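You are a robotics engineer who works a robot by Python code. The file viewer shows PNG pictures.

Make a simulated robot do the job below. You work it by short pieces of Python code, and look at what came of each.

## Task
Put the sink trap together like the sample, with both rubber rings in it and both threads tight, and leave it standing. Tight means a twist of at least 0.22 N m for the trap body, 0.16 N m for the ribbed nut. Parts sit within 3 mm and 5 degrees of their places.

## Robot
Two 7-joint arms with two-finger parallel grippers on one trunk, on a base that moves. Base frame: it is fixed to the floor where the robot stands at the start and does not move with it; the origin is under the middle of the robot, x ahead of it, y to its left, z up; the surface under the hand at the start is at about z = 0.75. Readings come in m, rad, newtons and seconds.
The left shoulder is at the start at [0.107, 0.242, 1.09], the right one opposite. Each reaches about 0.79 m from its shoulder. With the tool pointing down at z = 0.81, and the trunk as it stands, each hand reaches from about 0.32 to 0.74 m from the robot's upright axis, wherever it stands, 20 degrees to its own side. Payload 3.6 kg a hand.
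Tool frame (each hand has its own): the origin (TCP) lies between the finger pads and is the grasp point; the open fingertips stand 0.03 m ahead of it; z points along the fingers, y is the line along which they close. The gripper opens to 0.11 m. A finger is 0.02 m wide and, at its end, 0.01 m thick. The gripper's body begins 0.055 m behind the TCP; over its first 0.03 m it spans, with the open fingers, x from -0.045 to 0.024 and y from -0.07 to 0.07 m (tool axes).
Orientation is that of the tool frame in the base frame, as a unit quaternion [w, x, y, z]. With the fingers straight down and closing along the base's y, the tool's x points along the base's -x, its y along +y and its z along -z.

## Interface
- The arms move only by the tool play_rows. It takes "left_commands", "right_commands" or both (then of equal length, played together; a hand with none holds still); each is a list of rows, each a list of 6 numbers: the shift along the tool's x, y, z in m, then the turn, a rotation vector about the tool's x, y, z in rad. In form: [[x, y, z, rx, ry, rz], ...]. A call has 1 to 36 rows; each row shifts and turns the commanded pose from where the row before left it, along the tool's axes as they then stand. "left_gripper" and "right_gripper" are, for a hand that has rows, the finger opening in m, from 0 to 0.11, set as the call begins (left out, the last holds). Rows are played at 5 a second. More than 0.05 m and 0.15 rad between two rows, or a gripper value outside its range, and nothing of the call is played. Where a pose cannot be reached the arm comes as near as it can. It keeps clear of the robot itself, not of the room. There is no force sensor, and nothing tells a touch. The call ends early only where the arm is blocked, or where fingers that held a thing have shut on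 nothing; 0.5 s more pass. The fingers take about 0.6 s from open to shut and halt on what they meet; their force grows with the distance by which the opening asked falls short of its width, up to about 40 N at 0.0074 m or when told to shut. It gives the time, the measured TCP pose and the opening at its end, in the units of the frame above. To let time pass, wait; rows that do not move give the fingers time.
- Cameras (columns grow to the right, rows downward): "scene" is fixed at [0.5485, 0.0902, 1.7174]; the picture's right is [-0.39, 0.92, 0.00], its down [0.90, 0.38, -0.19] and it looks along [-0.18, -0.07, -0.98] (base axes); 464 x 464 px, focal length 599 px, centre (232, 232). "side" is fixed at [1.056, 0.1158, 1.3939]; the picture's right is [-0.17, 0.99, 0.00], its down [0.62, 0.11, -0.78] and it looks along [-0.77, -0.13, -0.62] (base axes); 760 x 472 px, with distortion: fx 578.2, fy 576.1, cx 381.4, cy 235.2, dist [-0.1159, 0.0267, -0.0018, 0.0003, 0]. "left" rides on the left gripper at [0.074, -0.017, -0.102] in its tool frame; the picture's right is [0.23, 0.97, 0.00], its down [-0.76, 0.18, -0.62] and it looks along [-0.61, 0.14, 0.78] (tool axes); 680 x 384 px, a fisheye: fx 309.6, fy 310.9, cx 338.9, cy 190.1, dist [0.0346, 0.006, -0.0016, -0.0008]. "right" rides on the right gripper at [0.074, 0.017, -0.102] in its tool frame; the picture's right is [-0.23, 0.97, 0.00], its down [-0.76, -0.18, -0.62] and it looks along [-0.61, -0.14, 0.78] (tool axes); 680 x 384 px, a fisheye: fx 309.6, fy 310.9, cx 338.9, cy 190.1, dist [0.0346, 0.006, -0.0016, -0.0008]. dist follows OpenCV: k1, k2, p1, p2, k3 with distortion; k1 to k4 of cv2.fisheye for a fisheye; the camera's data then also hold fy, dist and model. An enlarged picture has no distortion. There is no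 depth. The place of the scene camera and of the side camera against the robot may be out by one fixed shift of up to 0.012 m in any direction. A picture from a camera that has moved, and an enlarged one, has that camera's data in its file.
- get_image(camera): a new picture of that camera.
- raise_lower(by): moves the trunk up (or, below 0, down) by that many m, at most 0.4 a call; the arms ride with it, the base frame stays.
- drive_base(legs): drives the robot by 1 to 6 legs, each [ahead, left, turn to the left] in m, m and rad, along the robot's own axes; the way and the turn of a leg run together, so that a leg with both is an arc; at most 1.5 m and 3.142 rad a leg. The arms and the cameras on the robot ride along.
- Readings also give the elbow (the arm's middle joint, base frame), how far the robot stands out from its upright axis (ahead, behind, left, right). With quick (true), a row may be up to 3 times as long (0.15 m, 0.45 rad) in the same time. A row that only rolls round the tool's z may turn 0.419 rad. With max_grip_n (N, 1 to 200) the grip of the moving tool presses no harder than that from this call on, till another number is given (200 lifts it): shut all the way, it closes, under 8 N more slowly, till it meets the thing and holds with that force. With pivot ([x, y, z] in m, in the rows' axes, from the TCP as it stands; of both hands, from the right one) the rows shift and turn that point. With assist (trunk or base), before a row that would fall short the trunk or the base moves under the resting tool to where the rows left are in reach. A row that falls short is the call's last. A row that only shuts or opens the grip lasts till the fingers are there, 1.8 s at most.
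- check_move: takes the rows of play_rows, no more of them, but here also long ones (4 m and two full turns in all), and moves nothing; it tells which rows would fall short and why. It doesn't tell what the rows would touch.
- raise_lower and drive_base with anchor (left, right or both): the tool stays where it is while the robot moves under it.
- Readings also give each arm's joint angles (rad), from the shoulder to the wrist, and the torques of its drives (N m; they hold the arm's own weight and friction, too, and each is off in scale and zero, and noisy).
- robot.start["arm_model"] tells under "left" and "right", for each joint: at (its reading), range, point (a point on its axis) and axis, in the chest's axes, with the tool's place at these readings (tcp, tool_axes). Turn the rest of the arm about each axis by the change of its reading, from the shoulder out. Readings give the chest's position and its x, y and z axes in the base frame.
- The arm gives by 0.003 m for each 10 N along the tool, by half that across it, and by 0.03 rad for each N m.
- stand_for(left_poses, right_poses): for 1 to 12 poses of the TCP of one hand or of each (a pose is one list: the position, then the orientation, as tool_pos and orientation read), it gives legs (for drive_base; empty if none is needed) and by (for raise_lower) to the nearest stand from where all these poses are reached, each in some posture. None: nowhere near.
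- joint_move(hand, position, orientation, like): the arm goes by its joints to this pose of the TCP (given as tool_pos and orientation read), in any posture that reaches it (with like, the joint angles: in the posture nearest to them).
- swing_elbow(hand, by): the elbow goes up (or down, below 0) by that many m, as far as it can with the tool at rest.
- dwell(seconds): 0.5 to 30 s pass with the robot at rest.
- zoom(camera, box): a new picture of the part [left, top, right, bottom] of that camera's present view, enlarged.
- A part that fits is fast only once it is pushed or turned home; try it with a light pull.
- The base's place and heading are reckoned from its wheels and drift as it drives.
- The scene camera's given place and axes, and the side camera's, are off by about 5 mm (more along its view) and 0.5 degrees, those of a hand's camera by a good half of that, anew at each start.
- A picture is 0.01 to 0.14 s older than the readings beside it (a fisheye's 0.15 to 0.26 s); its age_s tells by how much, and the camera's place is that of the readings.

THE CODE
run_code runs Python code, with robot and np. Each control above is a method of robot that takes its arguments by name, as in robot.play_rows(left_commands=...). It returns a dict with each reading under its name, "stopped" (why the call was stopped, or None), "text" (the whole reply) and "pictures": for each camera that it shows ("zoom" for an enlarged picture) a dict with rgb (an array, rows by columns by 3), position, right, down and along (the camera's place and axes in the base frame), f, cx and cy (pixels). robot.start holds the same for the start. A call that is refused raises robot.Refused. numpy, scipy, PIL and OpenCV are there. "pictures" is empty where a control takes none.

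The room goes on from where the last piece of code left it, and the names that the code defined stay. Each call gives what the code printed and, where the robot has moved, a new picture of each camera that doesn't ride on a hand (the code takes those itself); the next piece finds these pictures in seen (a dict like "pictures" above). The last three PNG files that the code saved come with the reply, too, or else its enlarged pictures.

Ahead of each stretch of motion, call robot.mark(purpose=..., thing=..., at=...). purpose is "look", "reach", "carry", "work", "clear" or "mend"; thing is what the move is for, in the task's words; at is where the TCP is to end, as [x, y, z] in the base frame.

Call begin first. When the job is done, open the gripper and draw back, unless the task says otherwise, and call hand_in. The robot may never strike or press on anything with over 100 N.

Request:
begin()

```text
The code runs in /workdir/runs/start0.
time: 0.0
left_tool_pos: [0.352, 0.2148, 1.0746]
left_orientation: [-0.001, -0.001, 1.0, -0.001]
left_gripper_width: 0.1101
left_joint angles: [2.138, 0.951, -1.23, 2.288, -1.916, 2.395, -2.588]
left_joint torques: [7.6, -2.56, 4.71, -2.88, 0.04, 0.02, -0.06]
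left_elbow: [0.2951, 0.48, 1.1658]
right_tool_pos: [0.4028, -0.0863, 1.0546]
right_orientation: [0.0, 0.0, 1.0, 0.0]
right_gripper_width: 0.1099
right_joint angles: [2.307, 0.518, -1.581, 2.021, -1.716, 1.944, -2.267]
right_joint torques: [12.03, 0.32, 7.88, -3.24, -0.01, 0.03, 0.07]
right_elbow: [0.3574, -0.3725, 1.2234]
trunk travel left (down, up): [-0.208, 0.555]
robot x, y, heading: [-0.0008, -0.0018, -0.001]
stands out: [0.462, 0.27, 0.549, 0.428]
chest position: [0.0872, 0.0003, 1.095]
chest axes: [[0.9701, 0.0, -0.2426], [0.0, 1.0, -0.0001], [0.2426, 0.0001, 0.9701]]
at 0 s; pictures: scene, side
```

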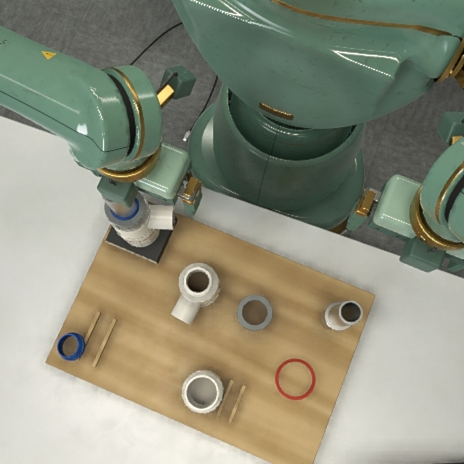

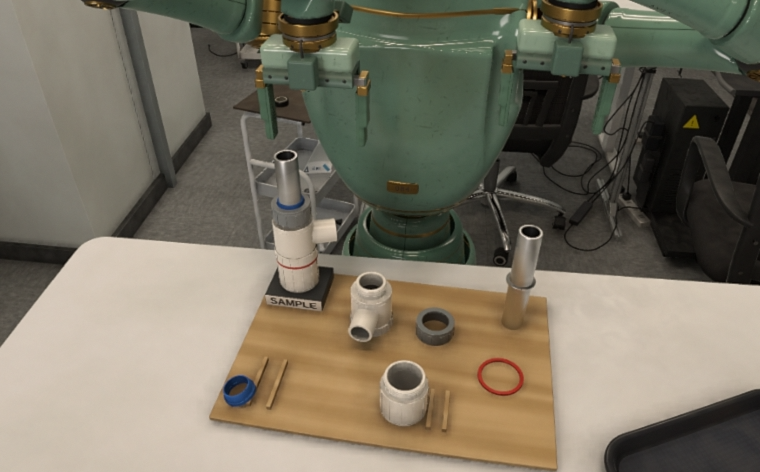

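```python
import numpy as np, json
from PIL import Image
print(robot.start.keys())
for k,v in robot.start['pictures'].items():
    print(k,{a:(b if a!='rgb' else b.shape) for a,b in v.items()})
print(robot.start['arm_model'])
r=robot.zoom(camera='side',box=[240,140,360,320])
print(r['text'])
z=r['pictures']['zoom'];print({a:(b if a!='rgb' else b.shape) for a,b in z.items()})
Image.fromarray(z['rgb']).save('a.png')
r=robot.zoom(camera='side',box=[335,260,470,360]);Image.fromarray(r['pictures']['zoom']['rgb']).save('b.png')
r=robot.zoom(camera='side',box=[365,340,540,440]);Image.fromarray(r['pictures']['zoom']['rgb']).save('c.png')
```

```text
dict_keys(['stopped', 'text', 'time', 'left_tool_pos', 'left_orientation', 'left_gripper_width', 'left_joint angles', 'left_joint torques', 'left_elbow', 'right_tool_pos', 'right_orientation', 'right_gripper_width', 'right_joint angles', 'right_joint torques', 'right_elbow', 'trunk travel left (down, up)', 'robot x, y, heading', 'stands out', 'chest position', 'chest axes', 'pictures', 'arm_model'])
scene {'position': array([0.5485, 0.0902, 1.7174]), 'right': array([-0.3917,  0.9201,  0.    ]), 'down': array([ 0.9032,  0.3845, -0.191 ]), 'along': array([-0.1758, -0.0748, -0.9816]), 'f': 599.3, 'cx': 232.0, 'cy': 232.0, 'age_s': 0.109, 'rgb': (464, 464, 3)}
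right {'position': array([ 0.3285, -0.068 ,  1.1568]), 'right': array([2.264e-01, 9.740e-01, 2.000e-04]), 'down': array([ 0.7627, -0.1774,  0.6219]), 'along': array([ 0.6058, -0.1406, -0.7831]), 'f': 309.6, 'cx': 338.9, 'cy': 190.1, 'fy': 310.9, 'dist': array([ 0.0346,  0.006 , -0.0016, -0.0008]), 'model': 'fisheye', 'age_s': 0.213, 'rgb': (384, 680, 3)}
left {'position': array([0.2781, 0.1975, 1.1771]), 'right': array([-0.2279,  0.9736, -0.001 ]), 'down': array([0.7624, 0.1791, 0.6218]), 'along': array([ 0.6056,  0.141 , -0.7831]), 'f': 309.6, 'cx': 338.9, 'cy': 190.1, 'fy': 310.9, 'dist': array([ 0.0346,  0.006 , -0.0016, -0.0008]), 'model': 'fisheye', 'age_s': 0.22, 'rgb': (384, 680, 3)}
side {'position': array([1.056 , 0.1158, 1.3939]), 'right': array([-0.1696,  0.9855,  0.    ]), 'down': array([ 0.6155,  0.106 , -0.781 ]), 'along': array([-0.7697, -0.1325, -0.6246]), 'f': 578.2, 'cx': 381.4, 'cy': 235.2, 'fy': 576.1, 'dist': array([-0.1159,  0.0267, -0.0018,  0.0003,  0.    ]), 'model': 'radial', 'age_s': 0.096, 'rgb': (472, 760, 3)}
{'left': {'at': [2.13855, 0.95138, -1.23081, 2.28778, -1.91567, 2.39459, -2.58797], 'range': [[-1.15192, 2.96706], [-0.40143, 2.56563], [-2.56563, 2.56563], [0.03491, 2.51327], [-2.86234, 2.86234], [-2.86234, 2.86234], [-3.00197, 3.00197]], 'point': [[0.0193, 0.1736, 0.0002], [0.0193, 0.2416, 0.0002], [0.0651, 0.3178, 0.0294], [0.1856, 0.4797, 0.1179], [0.2081, 0.3998, 0.1674], [0.2142, 0.2142, 0.2296], [0.2275, 0.2141, 0.1763]], 'axis': [[0.0, -1.0, -0.0001], [-0.5382, -0.0001, 0.8428], [-0.4892, -0.8142, -0.3125], [0.7363, -0.1935, -0.6484], [-0.0309, 0.9476, -0.3178], [0.3199, 0.7377, 0.5946], [-0.2421, 0.001, 0.9702]], 'slides': [False, False, False, False, False, False, False], 'tcp': [0.2602, 0.214, 0.0453], 'tool_axes': [[-0.9702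, -0.0013, -0.2421], [-0.0011, 1.0, -0.0012], [0.2421, -0.001, -0.9702]]}, 'right': {'at': [2.30785, 0.51766, -1.58074, 2.02109, -1.71618, 1.94499, -2.26788], 'range': [[-1.15192, 2.96706], [-0.40143, 2.56563], [-2.56563, 2.56563], [0.03491, 2.51327], [-2.86234, 2.86234], [-2.86234, 2.86234], [-3.00197, 3.00197]], 'point': [[0.0193, -0.1738, 0.0001], [0.0193, -0.2418, 0.0001], [0.0795, -0.2881, 0.0548], [0.2308, -0.3709, 0.192], [0.2576, -0.2809, 0.215], [0.2685, -0.0855, 0.2226], [0.2818, -0.0855, 0.1692]], 'axis': [[0.0, -1.0, -0.0001], [0.6726, 0.0001, -0.74], [0.6431, -0.4949, 0.5844], [-0.6689, 0.0086, 0.7433], [0.0559, 0.9977, 0.0387], [-0.5233, 0.5557, -0.646], [0.2421, 0.0001, -0.9703]], 'slides': [False, False, False, False, False, False, False], 'tcp': [0.3145, -0.0855, 0.0382], 'tool_axes': [[-0.9703, -0.0004, -0.2421], [-0.0004, 1.0, 0.0], [0.2421, 0.0001, -0.9703]]}}
2.59 times; it has an f, cx and cy of its own
{'position': array([1.056 , 0.1158, 1.3939]), 'right': array([-0.1696,  0.9855,  0.    ]), 'down': array([ 0.6155,  0.106 , -0.781 ]), 'along': array([-0.7697, -0.1325, -0.6246]), 'f': 1498.0, 'cx': 592.7, 'cy': 249.5, 'age_s': 0.096, 'rgb': (473, 760, 3)}
at 0 s; pictures: a.png, b.png, c.png
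```

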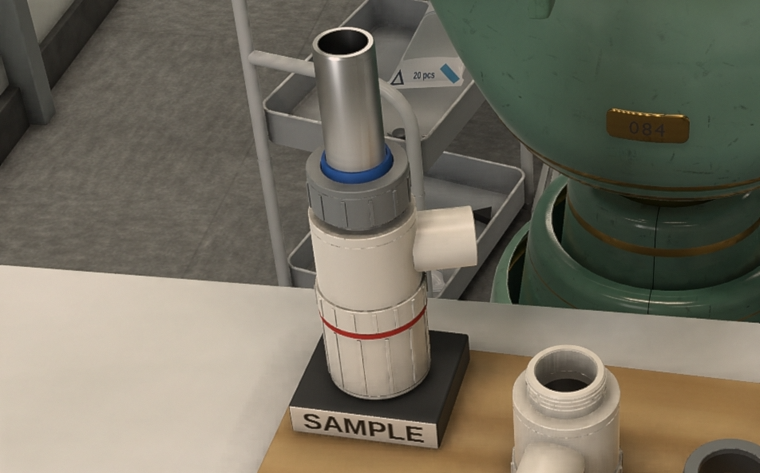

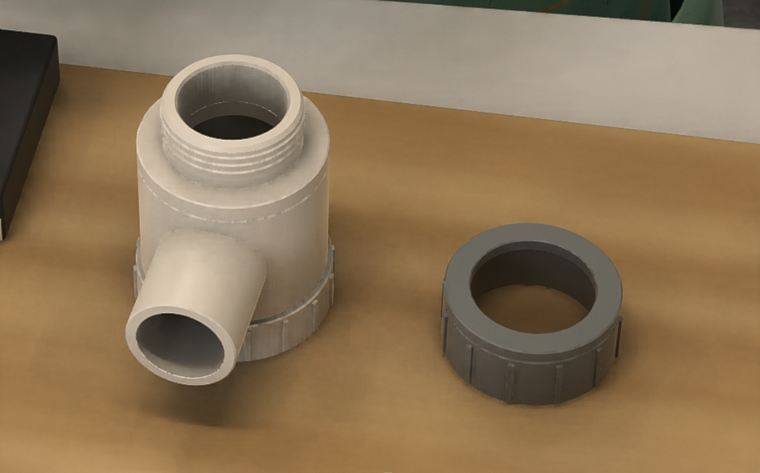

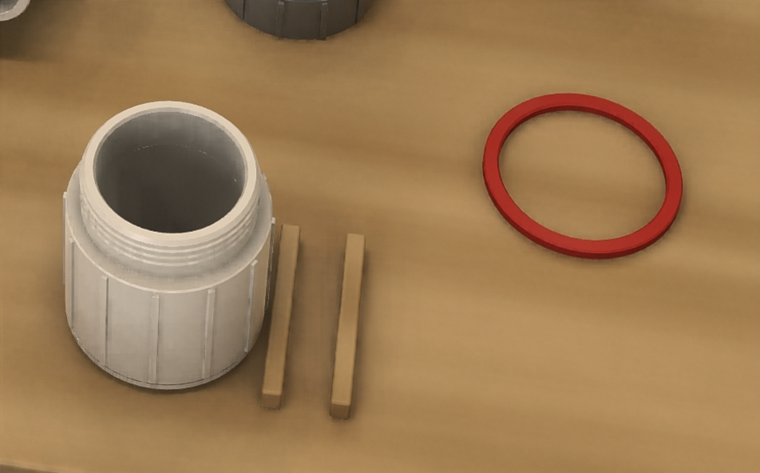

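```python
Z={}
def zoom(name,cam,box,save=True):
    r=robot.zoom(camera=cam,box=box); z=r['pictures']['zoom']; Z[name]=z
    if save: Image.fromarray(z['rgb']).save(name+'.png')
    print(name,z['rgb'].shape,z['f'],z['cx'],z['cy'])
    return z
zoom('s_pipe','side',[470,215,590,335])
zoom('s_blue','side',[200,345,320,420])
zoom('s_samp','side',[240,180,360,255])
```

```text
s_pipe (473, 760, 3) 2225.6 -200.2 78.7
s_blue (473, 760, 3) 3441.4 1117.5 -660.6
s_samp (473, 760, 3) 3599.9 890.3 347.2
at 0 s; pictures: s_pipe.png, s_blue.png, s_samp.png
```

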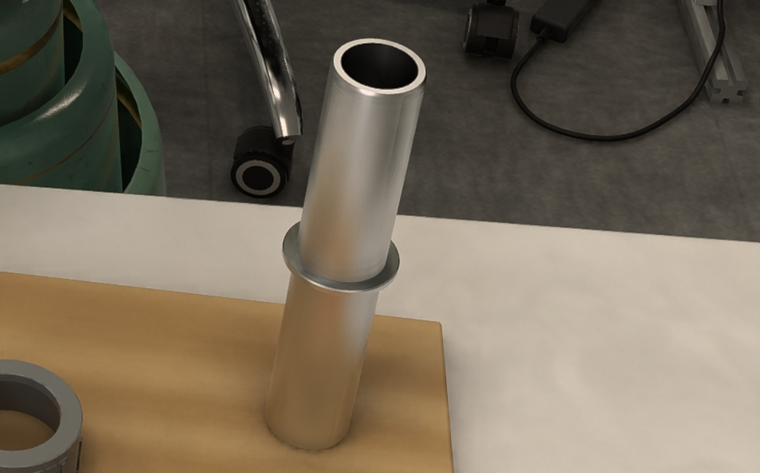

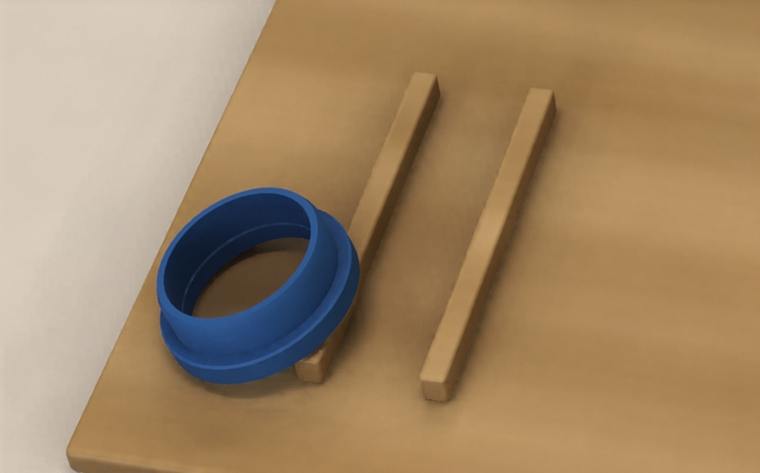

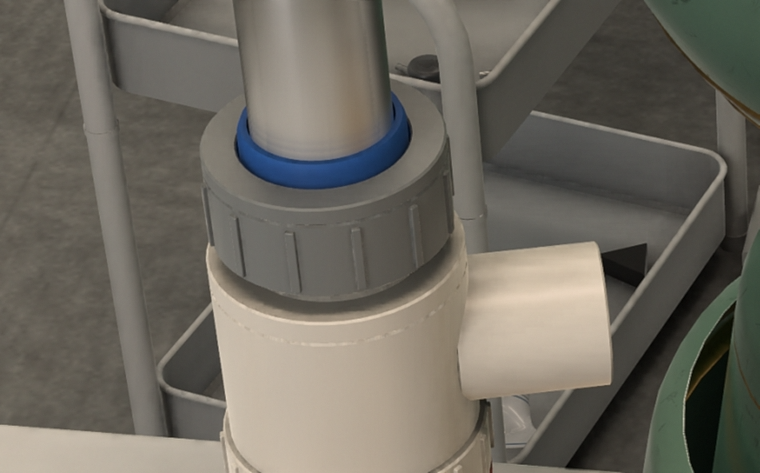

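```python
zoom('t_blue','scene',[45,305,125,385])
zoom('t_samp','scene',[95,180,185,270])
zoom('t_pipe','scene',[305,275,385,355])
```

```text
t_blue (464, 464, 3) 3475.9 1084.6 -423.4
t_samp (464, 464, 3) 3089.7 706.3 268.1
t_pipe (464, 464, 3) 3475.9 -423.4 -249.4
at 0 s; pictures: t_blue.png, t_samp.png, t_pipe.png
```

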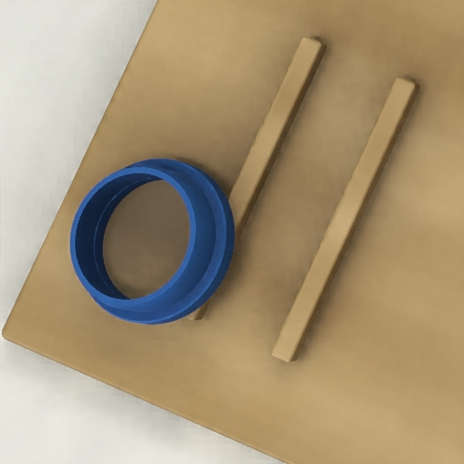

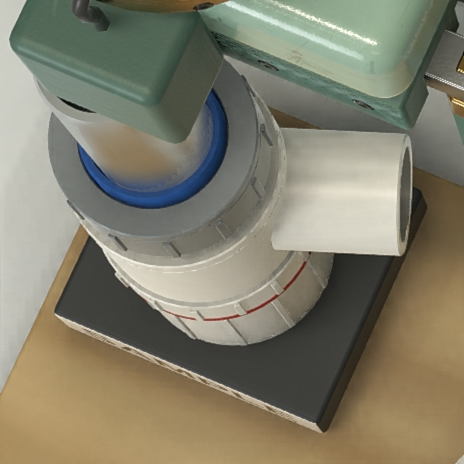

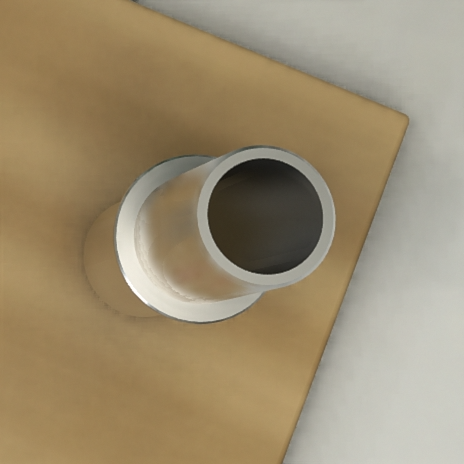

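```python
for c in ['left','right']:
    r=robot.get_image(camera=c); Z['start_'+c]=r['pictures'][c]; Image.fromarray(r['pictures'][c]['rgb']).save(c+'.png')
```

```text
at 0 s; pictures: left.png, right.png
```

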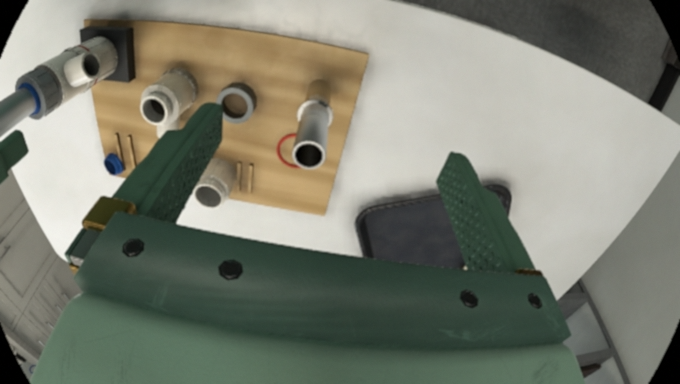

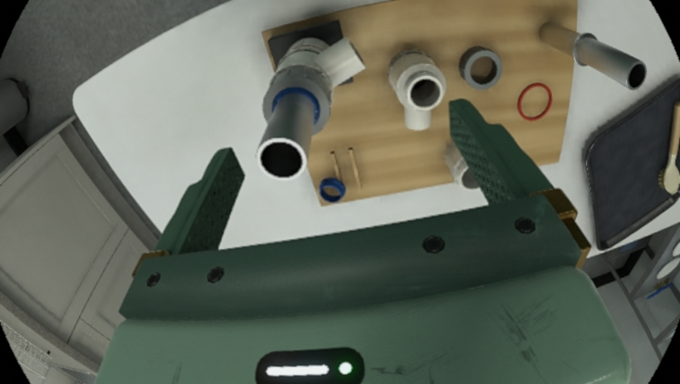

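```python
zoom('t_body','scene',[160,252,240,332])
zoom('t_cup','scene',[170,355,250,435])
zoom('t_nutred','scene',[215,290,330,405])
```

```text
t_body (464, 464, 3) 3475.9 417.6 -116.0
t_cup (464, 464, 3) 3475.9 359.6 -713.4
t_nutred (464, 464, 3) 2418.0 68.6 -234.0
at 0 s; pictures: t_body.png, t_cup.png, t_nutred.png
```

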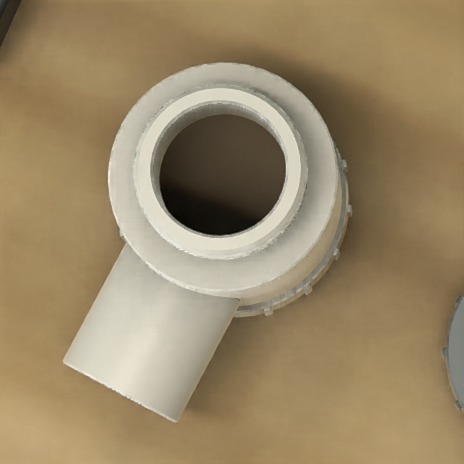

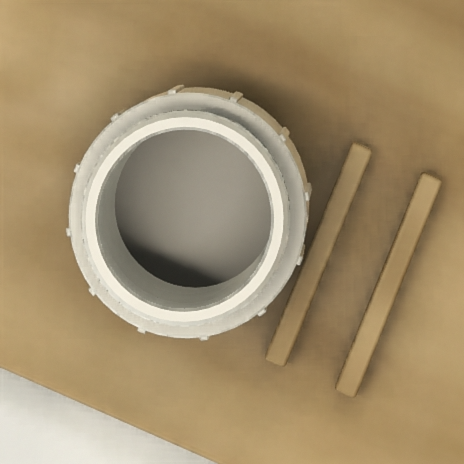

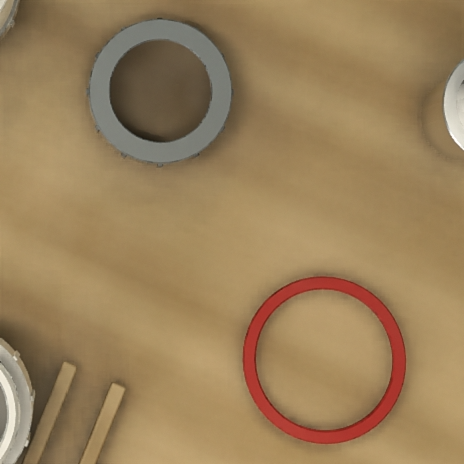

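```python
zoom('l_samp','left',[0,10,200,140])
zoom('r_samp','right',[220,10,440,190])
zoom('s_samp2','side',[240,240,360,315])
```

```text
l_samp (680, 680, 3) 344.9 739.5 739.5
r_samp (680, 680, 3) 822.3 369.8 618.9
s_samp2 (473, 760, 3) 3587.6 889.4 -30.0
at 0 s; pictures: l_samp.png, r_samp.png, s_samp2.png
```

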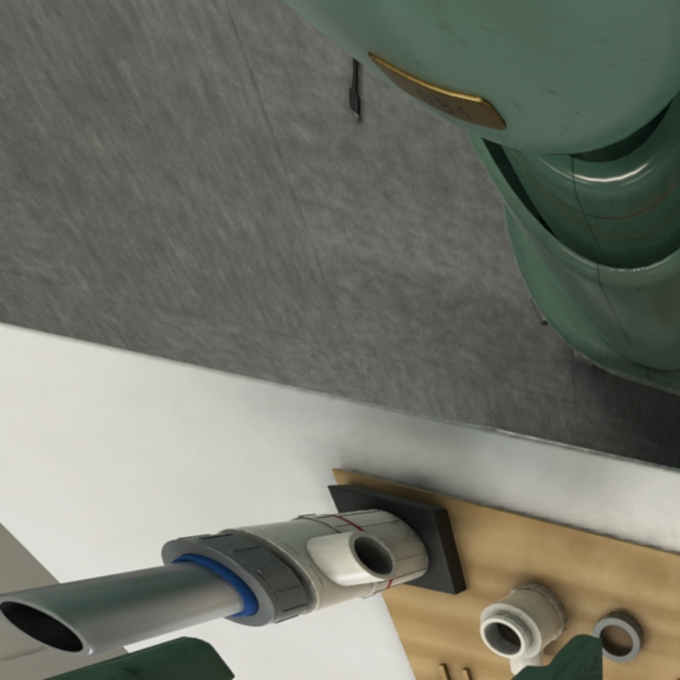

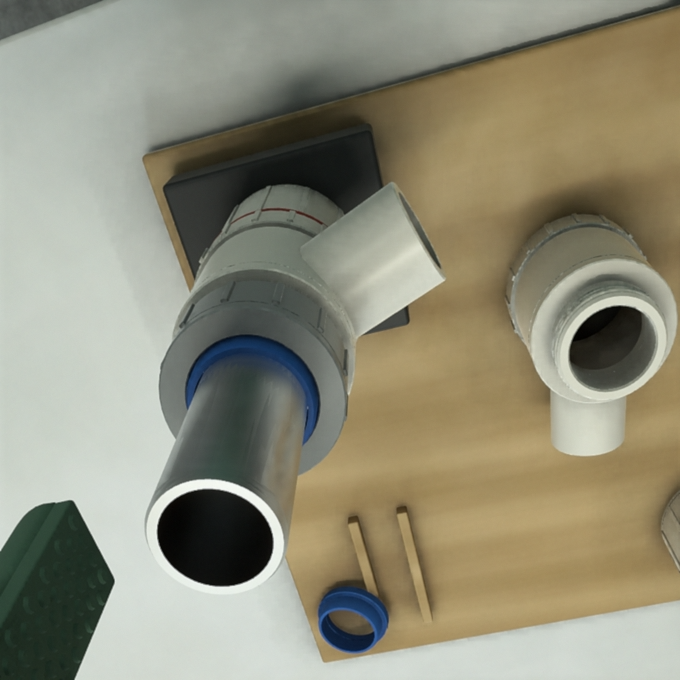

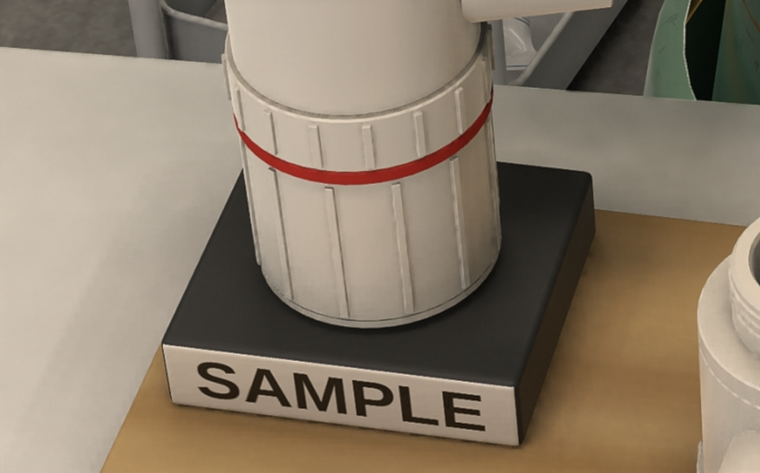

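```python
import cv2
from scipy.spatial.transform import Rotation as Rot
from scipy.optimize import least_squares
from scipy import ndimage as ndi
np.set_printoptions(precision=4,suppress=True,linewidth=150)
def camR(c): return np.array([c['right'],c['down'],c['along']])
def proj(c,P):
    P=np.atleast_2d(P); X=(P-c['position'])@camR(c).T
    m=c.get('model')
    if m is None:
        return np.c_[c['f']*X[:,0]/X[:,2]+c['cx'],c['f']*X[:,1]/X[:,2]+c['cy']]
    K=np.array([[c['f'],0,c['cx']],[0,c['fy'],c['cy']],[0,0,1]])
    if m=='fisheye':
        rr=np.hypot(X[:,0],X[:,1]); th=np.arctan2(rr,X[:,2]); k=c['dist']
        td=th*(1+k[0]*th**2+k[1]*th**4+k[2]*th**6+k[3]*th**8)
        return np.c_[c['f']*td*X[:,0]/rr+c['cx'],c['fy']*td*X[:,1]/rr+c['cy']]
    return cv2.projectPoints(X.reshape(-1,1,3),np.zeros(3),np.zeros(3),K,np.array(c['dist']))[0].reshape(-1,2)
def ray(c,uv):
    m=c.get('model')
    if m is None: d=np.array([(uv[0]-c['cx'])/c['f'],(uv[1]-c['cy'])/c['f'],1])
    else:
        K=np.array([[c['f'],0,c['cx']],[0,c['fy'],c['cy']],[0,0,1]])
        p=np.array([[uv]],float)
        q=(cv2.fisheye.undistortPoints(p,K,np.array(c['dist'])) if m=='fisheye' else cv2.undistortPoints(p,K,np.array(c['dist'])))[0,0]
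        d=np.array([q[0],q[1],1])
    d=camR(c).T@d; return d/np.linalg.norm(d)
def tri(*obs):
    A=np.zeros((3,3));b=np.zeros(3)
    for c,uv in obs:
        c=Z[c] if isinstance(c,str) else c
        d=ray(c,uv);M=np.eye(3)-np.outer(d,d);A+=M;b+=M@c['position']
    P=np.linalg.solve(A,b)
    e=[]
    for c,uv in obs:
        c=Z[c] if isinstance(c,str) else c
        d=ray(c,uv);v=P-c['position'];e.append(np.linalg.norm(v-d*(v@d)))
    return P,np.array(e)
def onz(c,uv,z):
    c=Z[c] if isinstance(c,str) else c
    d=ray(c,uv);return c['position']+d*(z-c['position'][2])/d[2]
zoom('s_body','side',[335,260,470,360],False)
zoom('s_cup','side',[365,340,540,440],False)
zoom('s_sampall','side',[240,140,360,320],False)
print('body top',tri(('s_body',(232,103)),('t_body',(219,169))), tri(('s_body',(232,103)),('t_body',(219,169)),('r_samp',(613,348))))
print('cup top',tri(('s_cup',(170,174)),('t_cup',(184,219))))
print('nut top',tri(('s_body',(533,288)),('t_nutred',(161,91))))
print('red',tri(('s_cup',(583,174)),('t_nutred',(325,360))))
print('pipe top',tri(('s_pipe',(380,66)),('t_pipe',(266,217))))
print('pipe flange',tri(('s_pipe',(341,252)),('t_pipe',(198,238))))
print('board corner',tri(('s_pipe',(441,322)),('t_pipe',(409,117))))
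print('board corner2',tri(('s_blue',(67,453)),('t_blue',(2,336))),tri(('s_blue',(67,453)),('t_blue',(2,336)),('r_samp',(325,661))))
print('blue top',tri(('s_blue',(238,257)),('t_blue',(133,236))))
print('sample top',tri(('s_sampall',(343,42)),('r_samp',(215,536))))
zoom('l_a','left',[120,50,260,150],False)
zoom('r_a','right',[380,30,580,150],False)
Image.fromarray(Z['l_a']['rgb']).save('a.png');Image.fromarray(Z['r_a']['rgb']).save('b.png')
zoom('l_b','left',[180,60,380,230])
```

```text
s_body (473, 760, 3) 2691.5 280.6 -116.1
s_cup (473, 760, 3) 2451.2 70.7 -435.0
s_sampall (473, 760, 3) 1498.0 592.7 249.5
body top (array([0.4789, 0.0038, 0.8397]), array([0.0021, 0.0021])) (array([0.4724, 0.0018, 0.8291]), array([0.0036, 0.0061, 0.004 ]))
cup top (array([0.6231, 0.0722, 0.8259]), array([0.0024, 0.0024]))
nut top (array([0.4842, 0.0986, 0.7822]), array([0.0028, 0.0028]))
red (array([0.5527, 0.1959, 0.7625]), array([0.0031, 0.0031]))
pipe top (array([0.4451, 0.2114, 0.9309]), array([0.0031, 0.0031]))
pipe flange (array([0.4455, 0.2112, 0.8458]), array([0.0031, 0.0031]))
board corner (array([0.3812, 0.2654, 0.7566]), array([0.0032, 0.0032]))
board corner2 (array([ 0.6827, -0.1699,  0.7628]), array([0.0013, 0.0013])) (array([ 0.6781, -0.1763,  0.7476]), array([0.0038, 0.0073, 0.0048]))
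blue top (array([ 0.6432, -0.1442,  0.7825]), array([0.0013, 0.0013]))
sample top (array([ 0.4201, -0.1248,  0.997 ]), array([0.001, 0.001]))
l_a (680, 680, 3) 1065.1 958.2 715.8
r_a (680, 680, 3) 732.1 -98.2 644.9
l_b (680, 680, 3) 928.6 549.2 498.7
at 0 s; pictures: a.png, b.png, l_b.png
```

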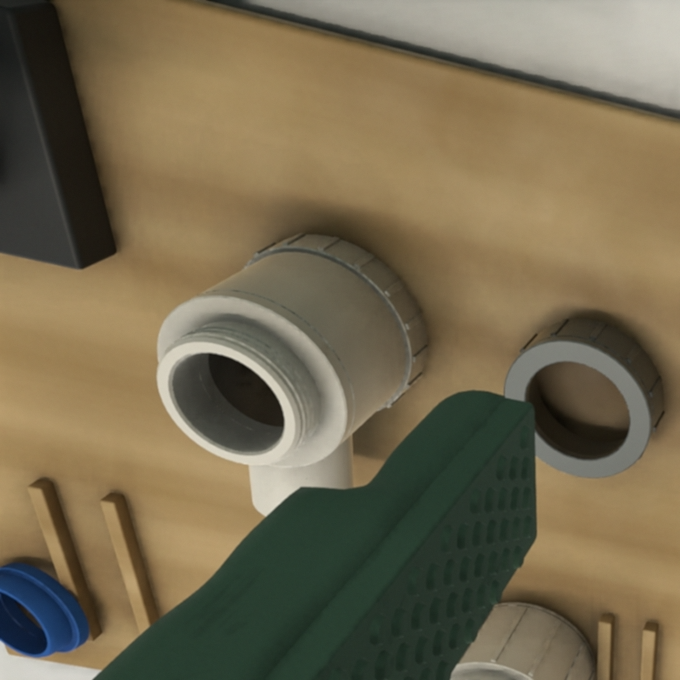

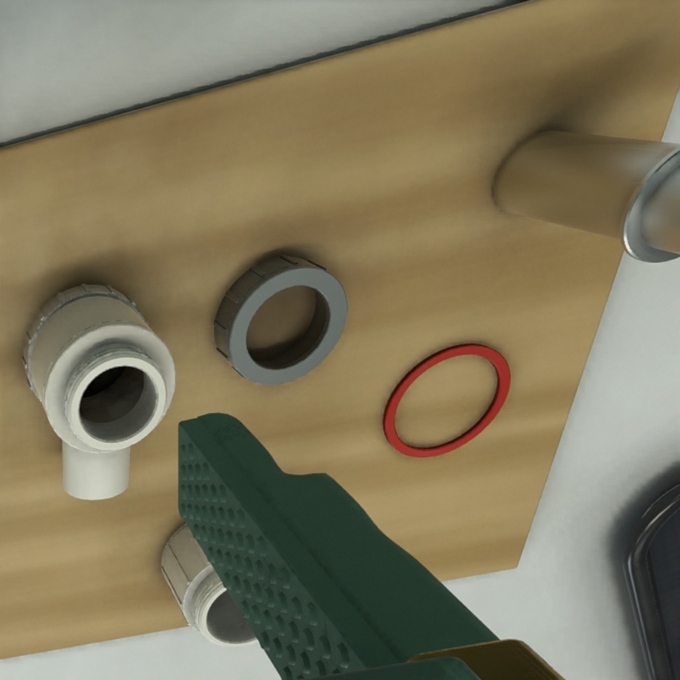

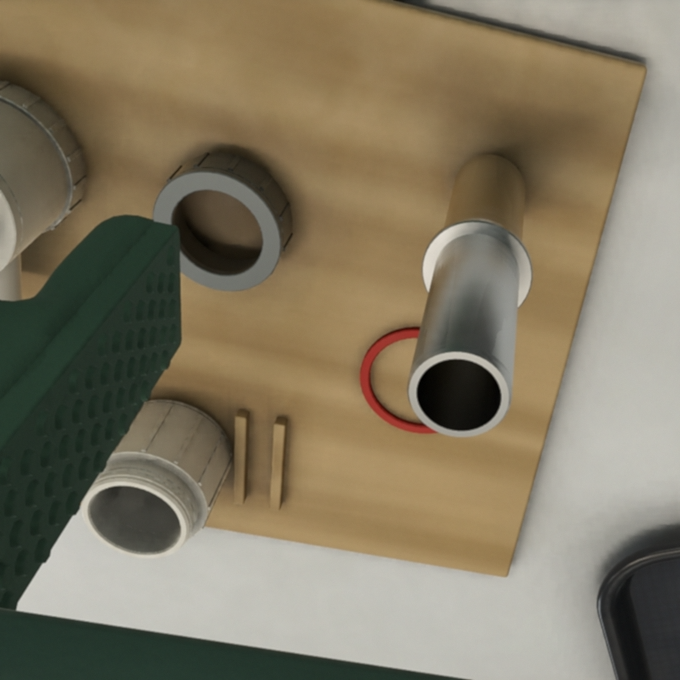

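```python
zoom('s_rh','side',[225,20,405,160])
zoom('s_lh','side',[475,0,655,150])
zoom('r_f','right',[130,60,600,300])
for uv in [(200,187),(0,114),(464,279)]: print(onz(robot.start['pictures']['scene'],uv,0.75))
def quat(R): 
    q=Rot.from_matrix(R).as_quat(); return [q[3],q[0],q[1],q[2]]
def qR(q): return Rot.from_quat([q[1],q[2],q[3],q[0]]).as_matrix()
RD=np.diag([-1.,1,-1])
def Rz(a): return Rot.from_rotvec([0,0,a]).as_matrix()
def down(yaw): return Rz(yaw)@RD
def sideR(az,tilt):
    z=np.array([np.cos(az)*np.cos(tilt),np.sin(az)*np.cos(tilt),-np.sin(tilt)])
    x=np.array([np.cos(az)*np.sin(tilt),np.sin(az)*np.sin(tilt),np.cos(tilt)])
    return np.c_[x,np.cross(z,x),z]
qd=quat(RD)
Rs=sideR(np.radians(-85),np.radians(17))
r=robot.stand_for(left_poses=[[0.55,0.195,0.785]+qd,[0.62,0.07,0.84]+qd,[0.62,0.09,0.795]+quat(Rs)],
  right_poses=[[0.475,0,0.83]+qd,[0.62,0.07,0.88]+qd,[0.62,0.07,1.06]+qd,[0.445,0.21,0.92]+qd,[0.643,-0.144,0.79]+qd])
print(r['text'])
```

```text
s_rh (473, 760, 3) 1880.1 601.4 718.2
s_lh (473, 760, 3) 1705.7 -180.3 725.8
r_f (680, 680, 3) 341.2 284.6 356.9
[ 0.3258 -0.0626  0.75  ]
[ 0.3415 -0.4291  0.75  ]
[0.2994 0.3926 0.75  ]
legs: [[0.075, 0.075, 0.0]]
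by: -0.1
at 0 s; pictures: scene, side, s_rh.png, s_lh.png, r_f.png
```

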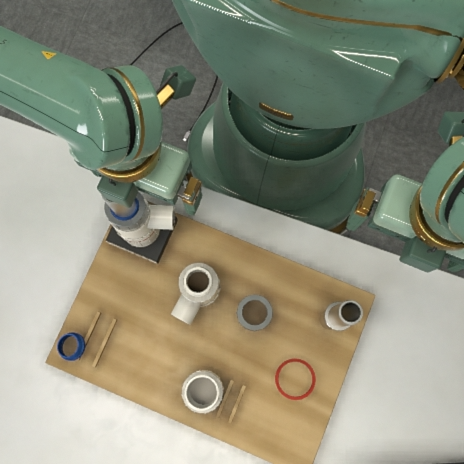

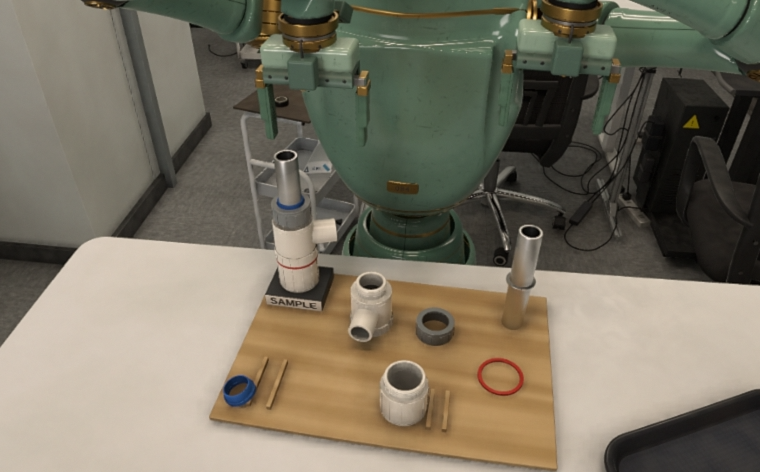

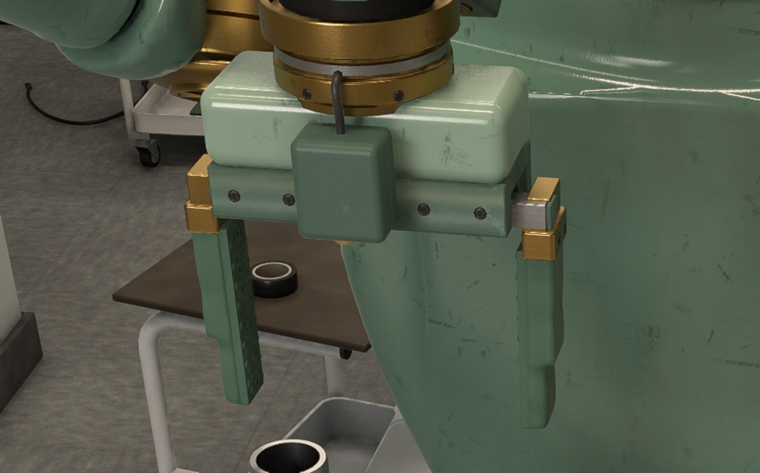

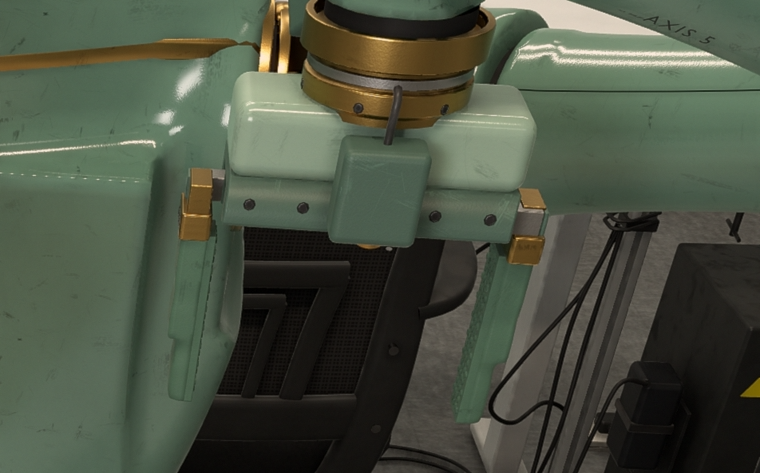

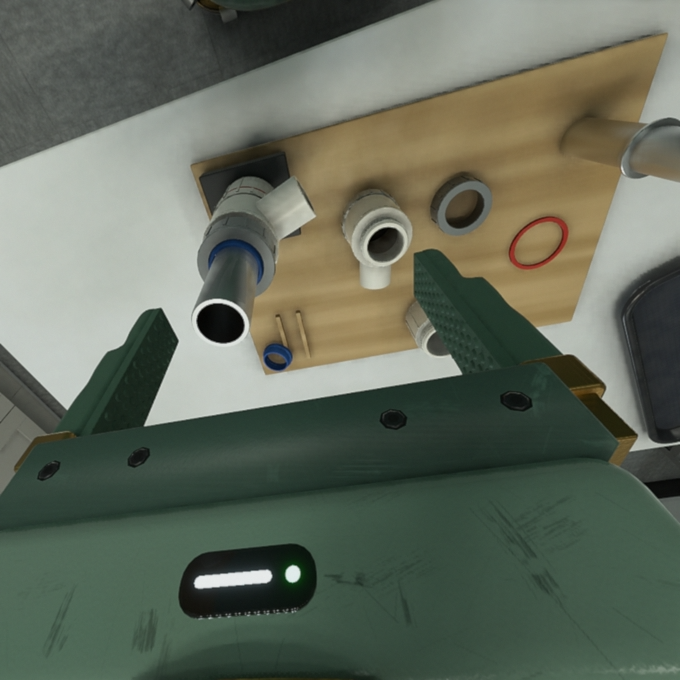

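```python
def basis(n):
    n=np.array(n,float);n/=np.linalg.norm(n)
    a=np.array([1.,0,0]) if abs(n[0])<0.9 else np.array([0,1.,0])
    u=a-n*(a@n);u/=np.linalg.norm(u);return u,np.cross(n,u),n
def circ(C,r,n=(0,0,1),t=None):
    if t is None: t=np.linspace(0,2*np.pi,181)
    u,v,n=basis(n);return np.array(C)+r*(np.outer(np.cos(t),u)+np.outer(np.sin(t),v))
def draw(c,curves,fn,pts=None,scale=1.5,crop=None):
    im=cv2.resize(c['rgb'].copy(),None,fx=scale,fy=scale,interpolation=cv2.INTER_CUBIC)
    cols=[(255,0,255),(0,255,0),(0,255,255),(255,255,0),(255,0,0),(0,0,255)]
    for i,P in enumerate(curves):
        uv=proj(c,P) if P.shape[1]==3 else P
        for p in uv[::2]:
            if np.all(np.abs(p)<5000): cv2.circle(im,(int(((p[0])*scale-0.5)*16),int(((p[1])*scale-0.5)*16)),10,cols[i%6],-1,cv2.LINE_AA,4)
    if pts is not None:
        for p in pts: cv2.circle(im,(int((p[0]*scale-0.5)*16),int((p[1]*scale-0.5)*16)),14,(255,60,0),-1,cv2.LINE_AA,4)
    if crop is not None: im=im[int(crop[1]*scale):int(crop[3]*scale),int(crop[0]*scale):int(crop[2]*scale)]
    if fn: Image.fromarray(im).save(fn)
    return im
# pixel convention: continuous coords, pixel centre at i+0.5
def snap(c,uv,w=5,minG=4):
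    im=ndi.gaussian_filter(c['rgb'].astype(float),(0.8,0.8,0))
    tg=np.gradient(uv,axis=0);tg/=np.linalg.norm(tg,axis=1)[:,None];nr=np.c_[tg[:,1],-tg[:,0]]
    s=np.arange(-w,w+.01,0.25);out=[]
    H,W=im.shape[:2]
    for p,n in zip(uv,nr):
        q=p+np.outer(s,n)-0.5
        if q.min()<1 or q[:,0].max()>W-2 or q[:,1].max()>H-2: continue
        v=np.stack([ndi.map_coordinates(im[...,k],[q[:,1],q[:,0]],order=1) for k in range(3)],1)
        g=np.linalg.norm(ndi.gaussian_filter1d(v,2,axis=0,order=1,mode='nearest'),axis=1)*4
        i=np.argmax(g)
        if g[i]<minG or i<2 or i>len(s)-3: continue
        d=(g[i-1]-g[i+1])/(2*(g[i-1]-2*g[i]+g[i+1])-1e-9)
        out.append(p+(s[i]+d*0.25)*n)
    return np.array(out).reshape(-1,2)
def ell_pts(e,n=120):
    (cx,cy),(a,b),ang=e;t=np.linspace(0,2*np.pi,n,endpoint=False);A=np.radians(ang)
    return np.c_[cx+a/2*np.cos(t)*np.cos(A)-b/2*np.sin(t)*np.sin(A),cy+a/2*np.cos(t)*np.sin(A)+b/2*np.sin(t)*np.cos(A)]
def rays(c,uv):
    d=np.c_[(uv[:,0]-c['cx'])/c['f'],(uv[:,1]-c['cy'])/c['f'],np.ones(len(uv))]@camR(c)
    return d/np.linalg.norm(d,axis=1)[:,None]
def cres(c,uv,C,r,n=(0,0,1)):
    # signed distance (m, across the view) of each ray from the circle
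    n=np.array(n,float);n=n/np.linalg.norm(n);d=rays(c,uv);o=c['position']
    s=((np.array(C)-o)@n)/(d@n);P=o+d*s[:,None]-C;rho=np.linalg.norm(P,axis=1);e=P/rho[:,None]
    t=np.cross(n,e);m=np.cross(d,t);m/=np.linalg.norm(m,axis=1)[:,None]
    return (rho-r)*np.abs(np.sum(m*e,1))
def edge(name,clicks,w=3):
    c=Z[name] if isinstance(name,str) else name
    e=cv2.fitEllipse(np.array(clicks,np.float32))
    for ww in (w+1,w,2):
        p=snap(c,ell_pts(e),ww)
        for it in range(4):
            E=ell_pts(e,1500);d=np.min(np.linalg.norm(p[:,None]-E[None],axis=2),1)
            k=d<max(0.7,np.median(d)*2.2)
            e=cv2.fitEllipse(p[k].astype(np.float32))
    return p[k]
def edge3(c,C,r,n=(0,0,1),w=4,t=None,uvc=None):
    # start from a projected circle, optionally shifted so that its centre is at uvc
    uv=proj(c,circ(C,r,n,np.linspace(0,2*np.pi,24,endpoint=False)))
    if uvc is not None: uv=uv-np.array(cv2.fitEllipse(uv.astype(np.float32))[0])+uvc
    return edge(c,uv,w)
# rough radii from the top camera
for nm,px,P in [('body neck in',68,[.479,.004,.84]),('body neck out',82,[.479,.004,.84]),('body',114,[.479,.004,.825]),('cup in',90.5,[.623,.07,.826]),('cup top out',102,[.623,.07,.826]),('cup',119,[.623,.07,.81]),('pipe out',70,[.445,.211,.93]),('pipe in',57.5,[.445,.211,.93]),('flange',84,[.445,.211,.846])]:
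    c=Z['t_body'];print(nm,2*px*((P-c['position'])@c['along'])/c['f'])
for nm,px,P in [('nut out',70.5,[.484,.099,.782]),('nut in',51.5,[.484,.099,.782]),('red out',82,[.553,.196,.762]),('red in',69,[.553,.196,.762])]:
    c=Z['t_nutred'];print(nm,2*px*((P-c['position'])@c['along'])/c['f'])
zoom('r_p','right',[520,5,660,105])
zoom('r_b','right',[290,130,390,215])
zoom('l_bl','left',[80,120,160,190])
```

```text
body neck in 0.0344283066831612
body neck out 0.04151648747087086
body 0.058683857303144515
cup in 0.04496032397364712
cup top out 0.05067351431283985
cup 0.060194485629621104
pipe out 0.03149975028050289
pipe in 0.02587479487327023
flange 0.04178495284674472
nut out 0.054164846774193545
nut in 0.03956722849462366
red out 0.06301694574028122
red in 0.053026454342431764
r_p (680, 680, 3) 371.3 -116.5 796.2
r_b (680, 680, 3) 2065.1 332.0 459.8
l_bl (680, 680, 3) 1538.9 1668.5 565.4
at 0 s; pictures: r_p.png, r_b.png, l_bl.png
```

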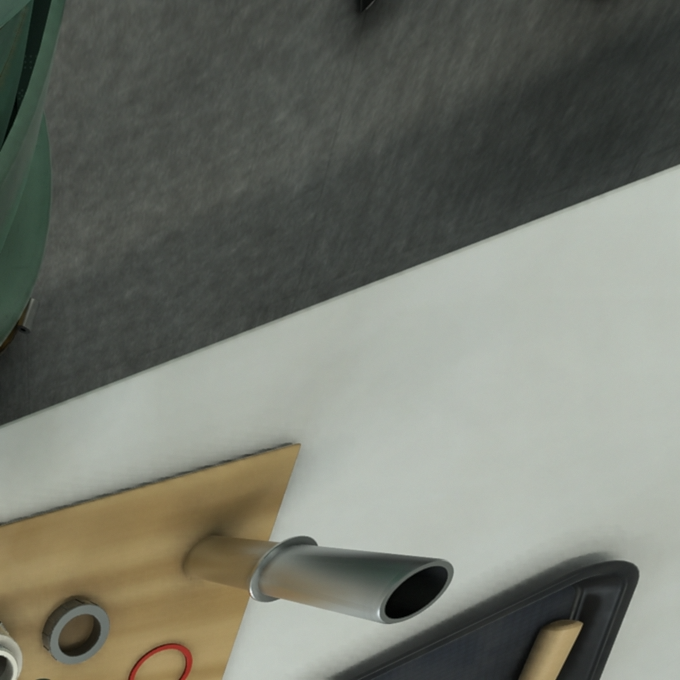

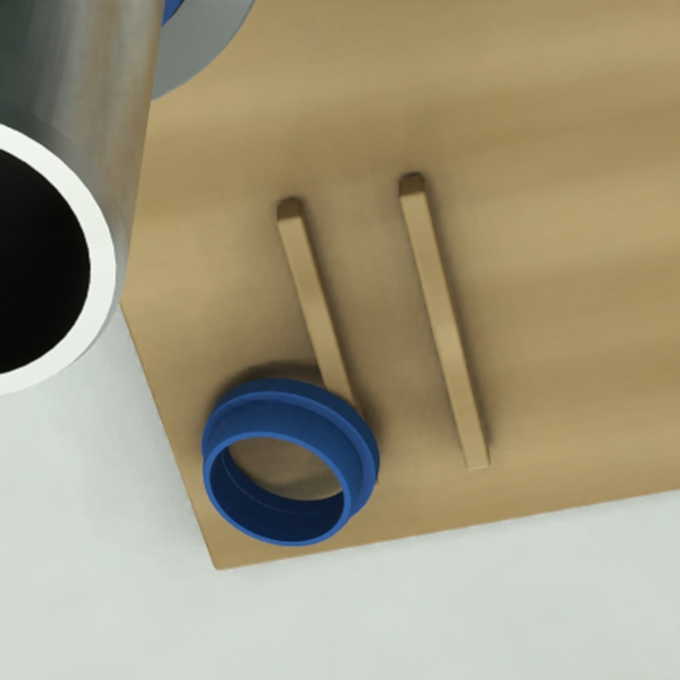

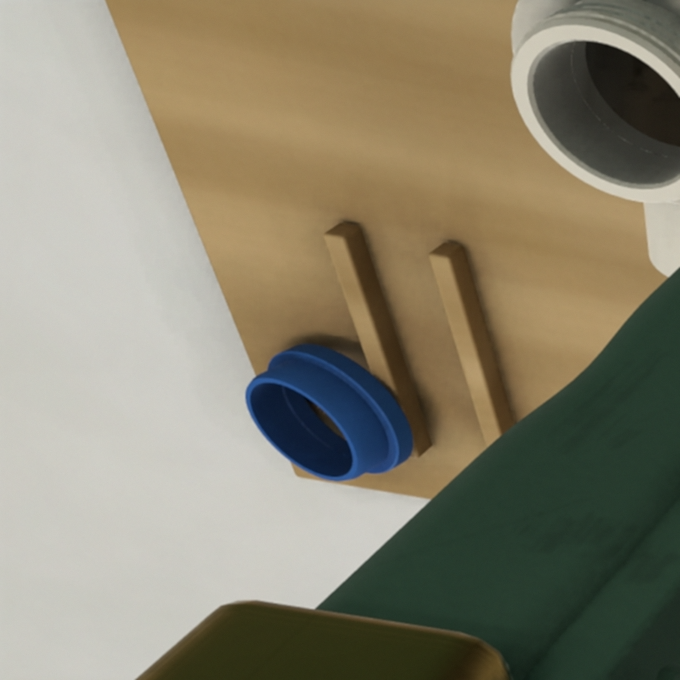

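```python
def pose(r,h): return np.array(r[h+'_tool_pos']),qR(r[h+'_orientation'])
S0=robot.start
zoom('r_f1','right',[190,130,270,210],False);zoom('r_f2','right',[420,80,500,160],False)
zoom('l_f1','left',[170,85,250,165],False);zoom('l_f2','left',[415,135,495,215],False)
zoom('s_f1','side',[245,110,385,160],False);zoom('s_f2','side',[480,95,620,150],False)
def fingerlines(p,R,w):
    L=[]
    for s in(-1,1):
        for a,b in [((-.01,0,.03),(.01,0,.03)),((-.01,0,.03),(-.01,0,0)),((.01,0,.03),(.01,0,0))]:
            P=np.linspace(a,b,30)+[0,s*w/2,0];L.append(p+P@R.T)
    return [np.vstack(L)]
ims=[draw(Z[n],fingerlines(*pose(S0,h),0.11),None,scale=1) for n,h in [('r_f1','right'),('r_f2','right'),('l_f1','left'),('l_f2','left')]]
Image.fromarray(np.hstack(ims[:2])).save('a.png');Image.fromarray(np.hstack(ims[2:])).save('b.png')
ims=[draw(Z[n],fingerlines(*pose(S0,h),0.11),None,scale=1) for n,h in [('s_f1','right'),('s_f2','left')]]
Image.fromarray(np.vstack(ims)).save('c.png')
```

```text
r_f1 (680, 680, 3) 2288.8 1197.3 501.9
r_f2 (680, 680, 3) 2105.2 -564.5 867.5
l_f1 (680, 680, 3) 2073.6 1291.3 826.2
l_f2 (680, 680, 3) 2261.6 -567.0 461.1
s_f1 (473, 760, 3) 3103.8 740.7 779.8
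s_f2 (473, 760, 3) 3016.2 -516.9 836.1
at 0 s; pictures: a.png, b.png, c.png
```

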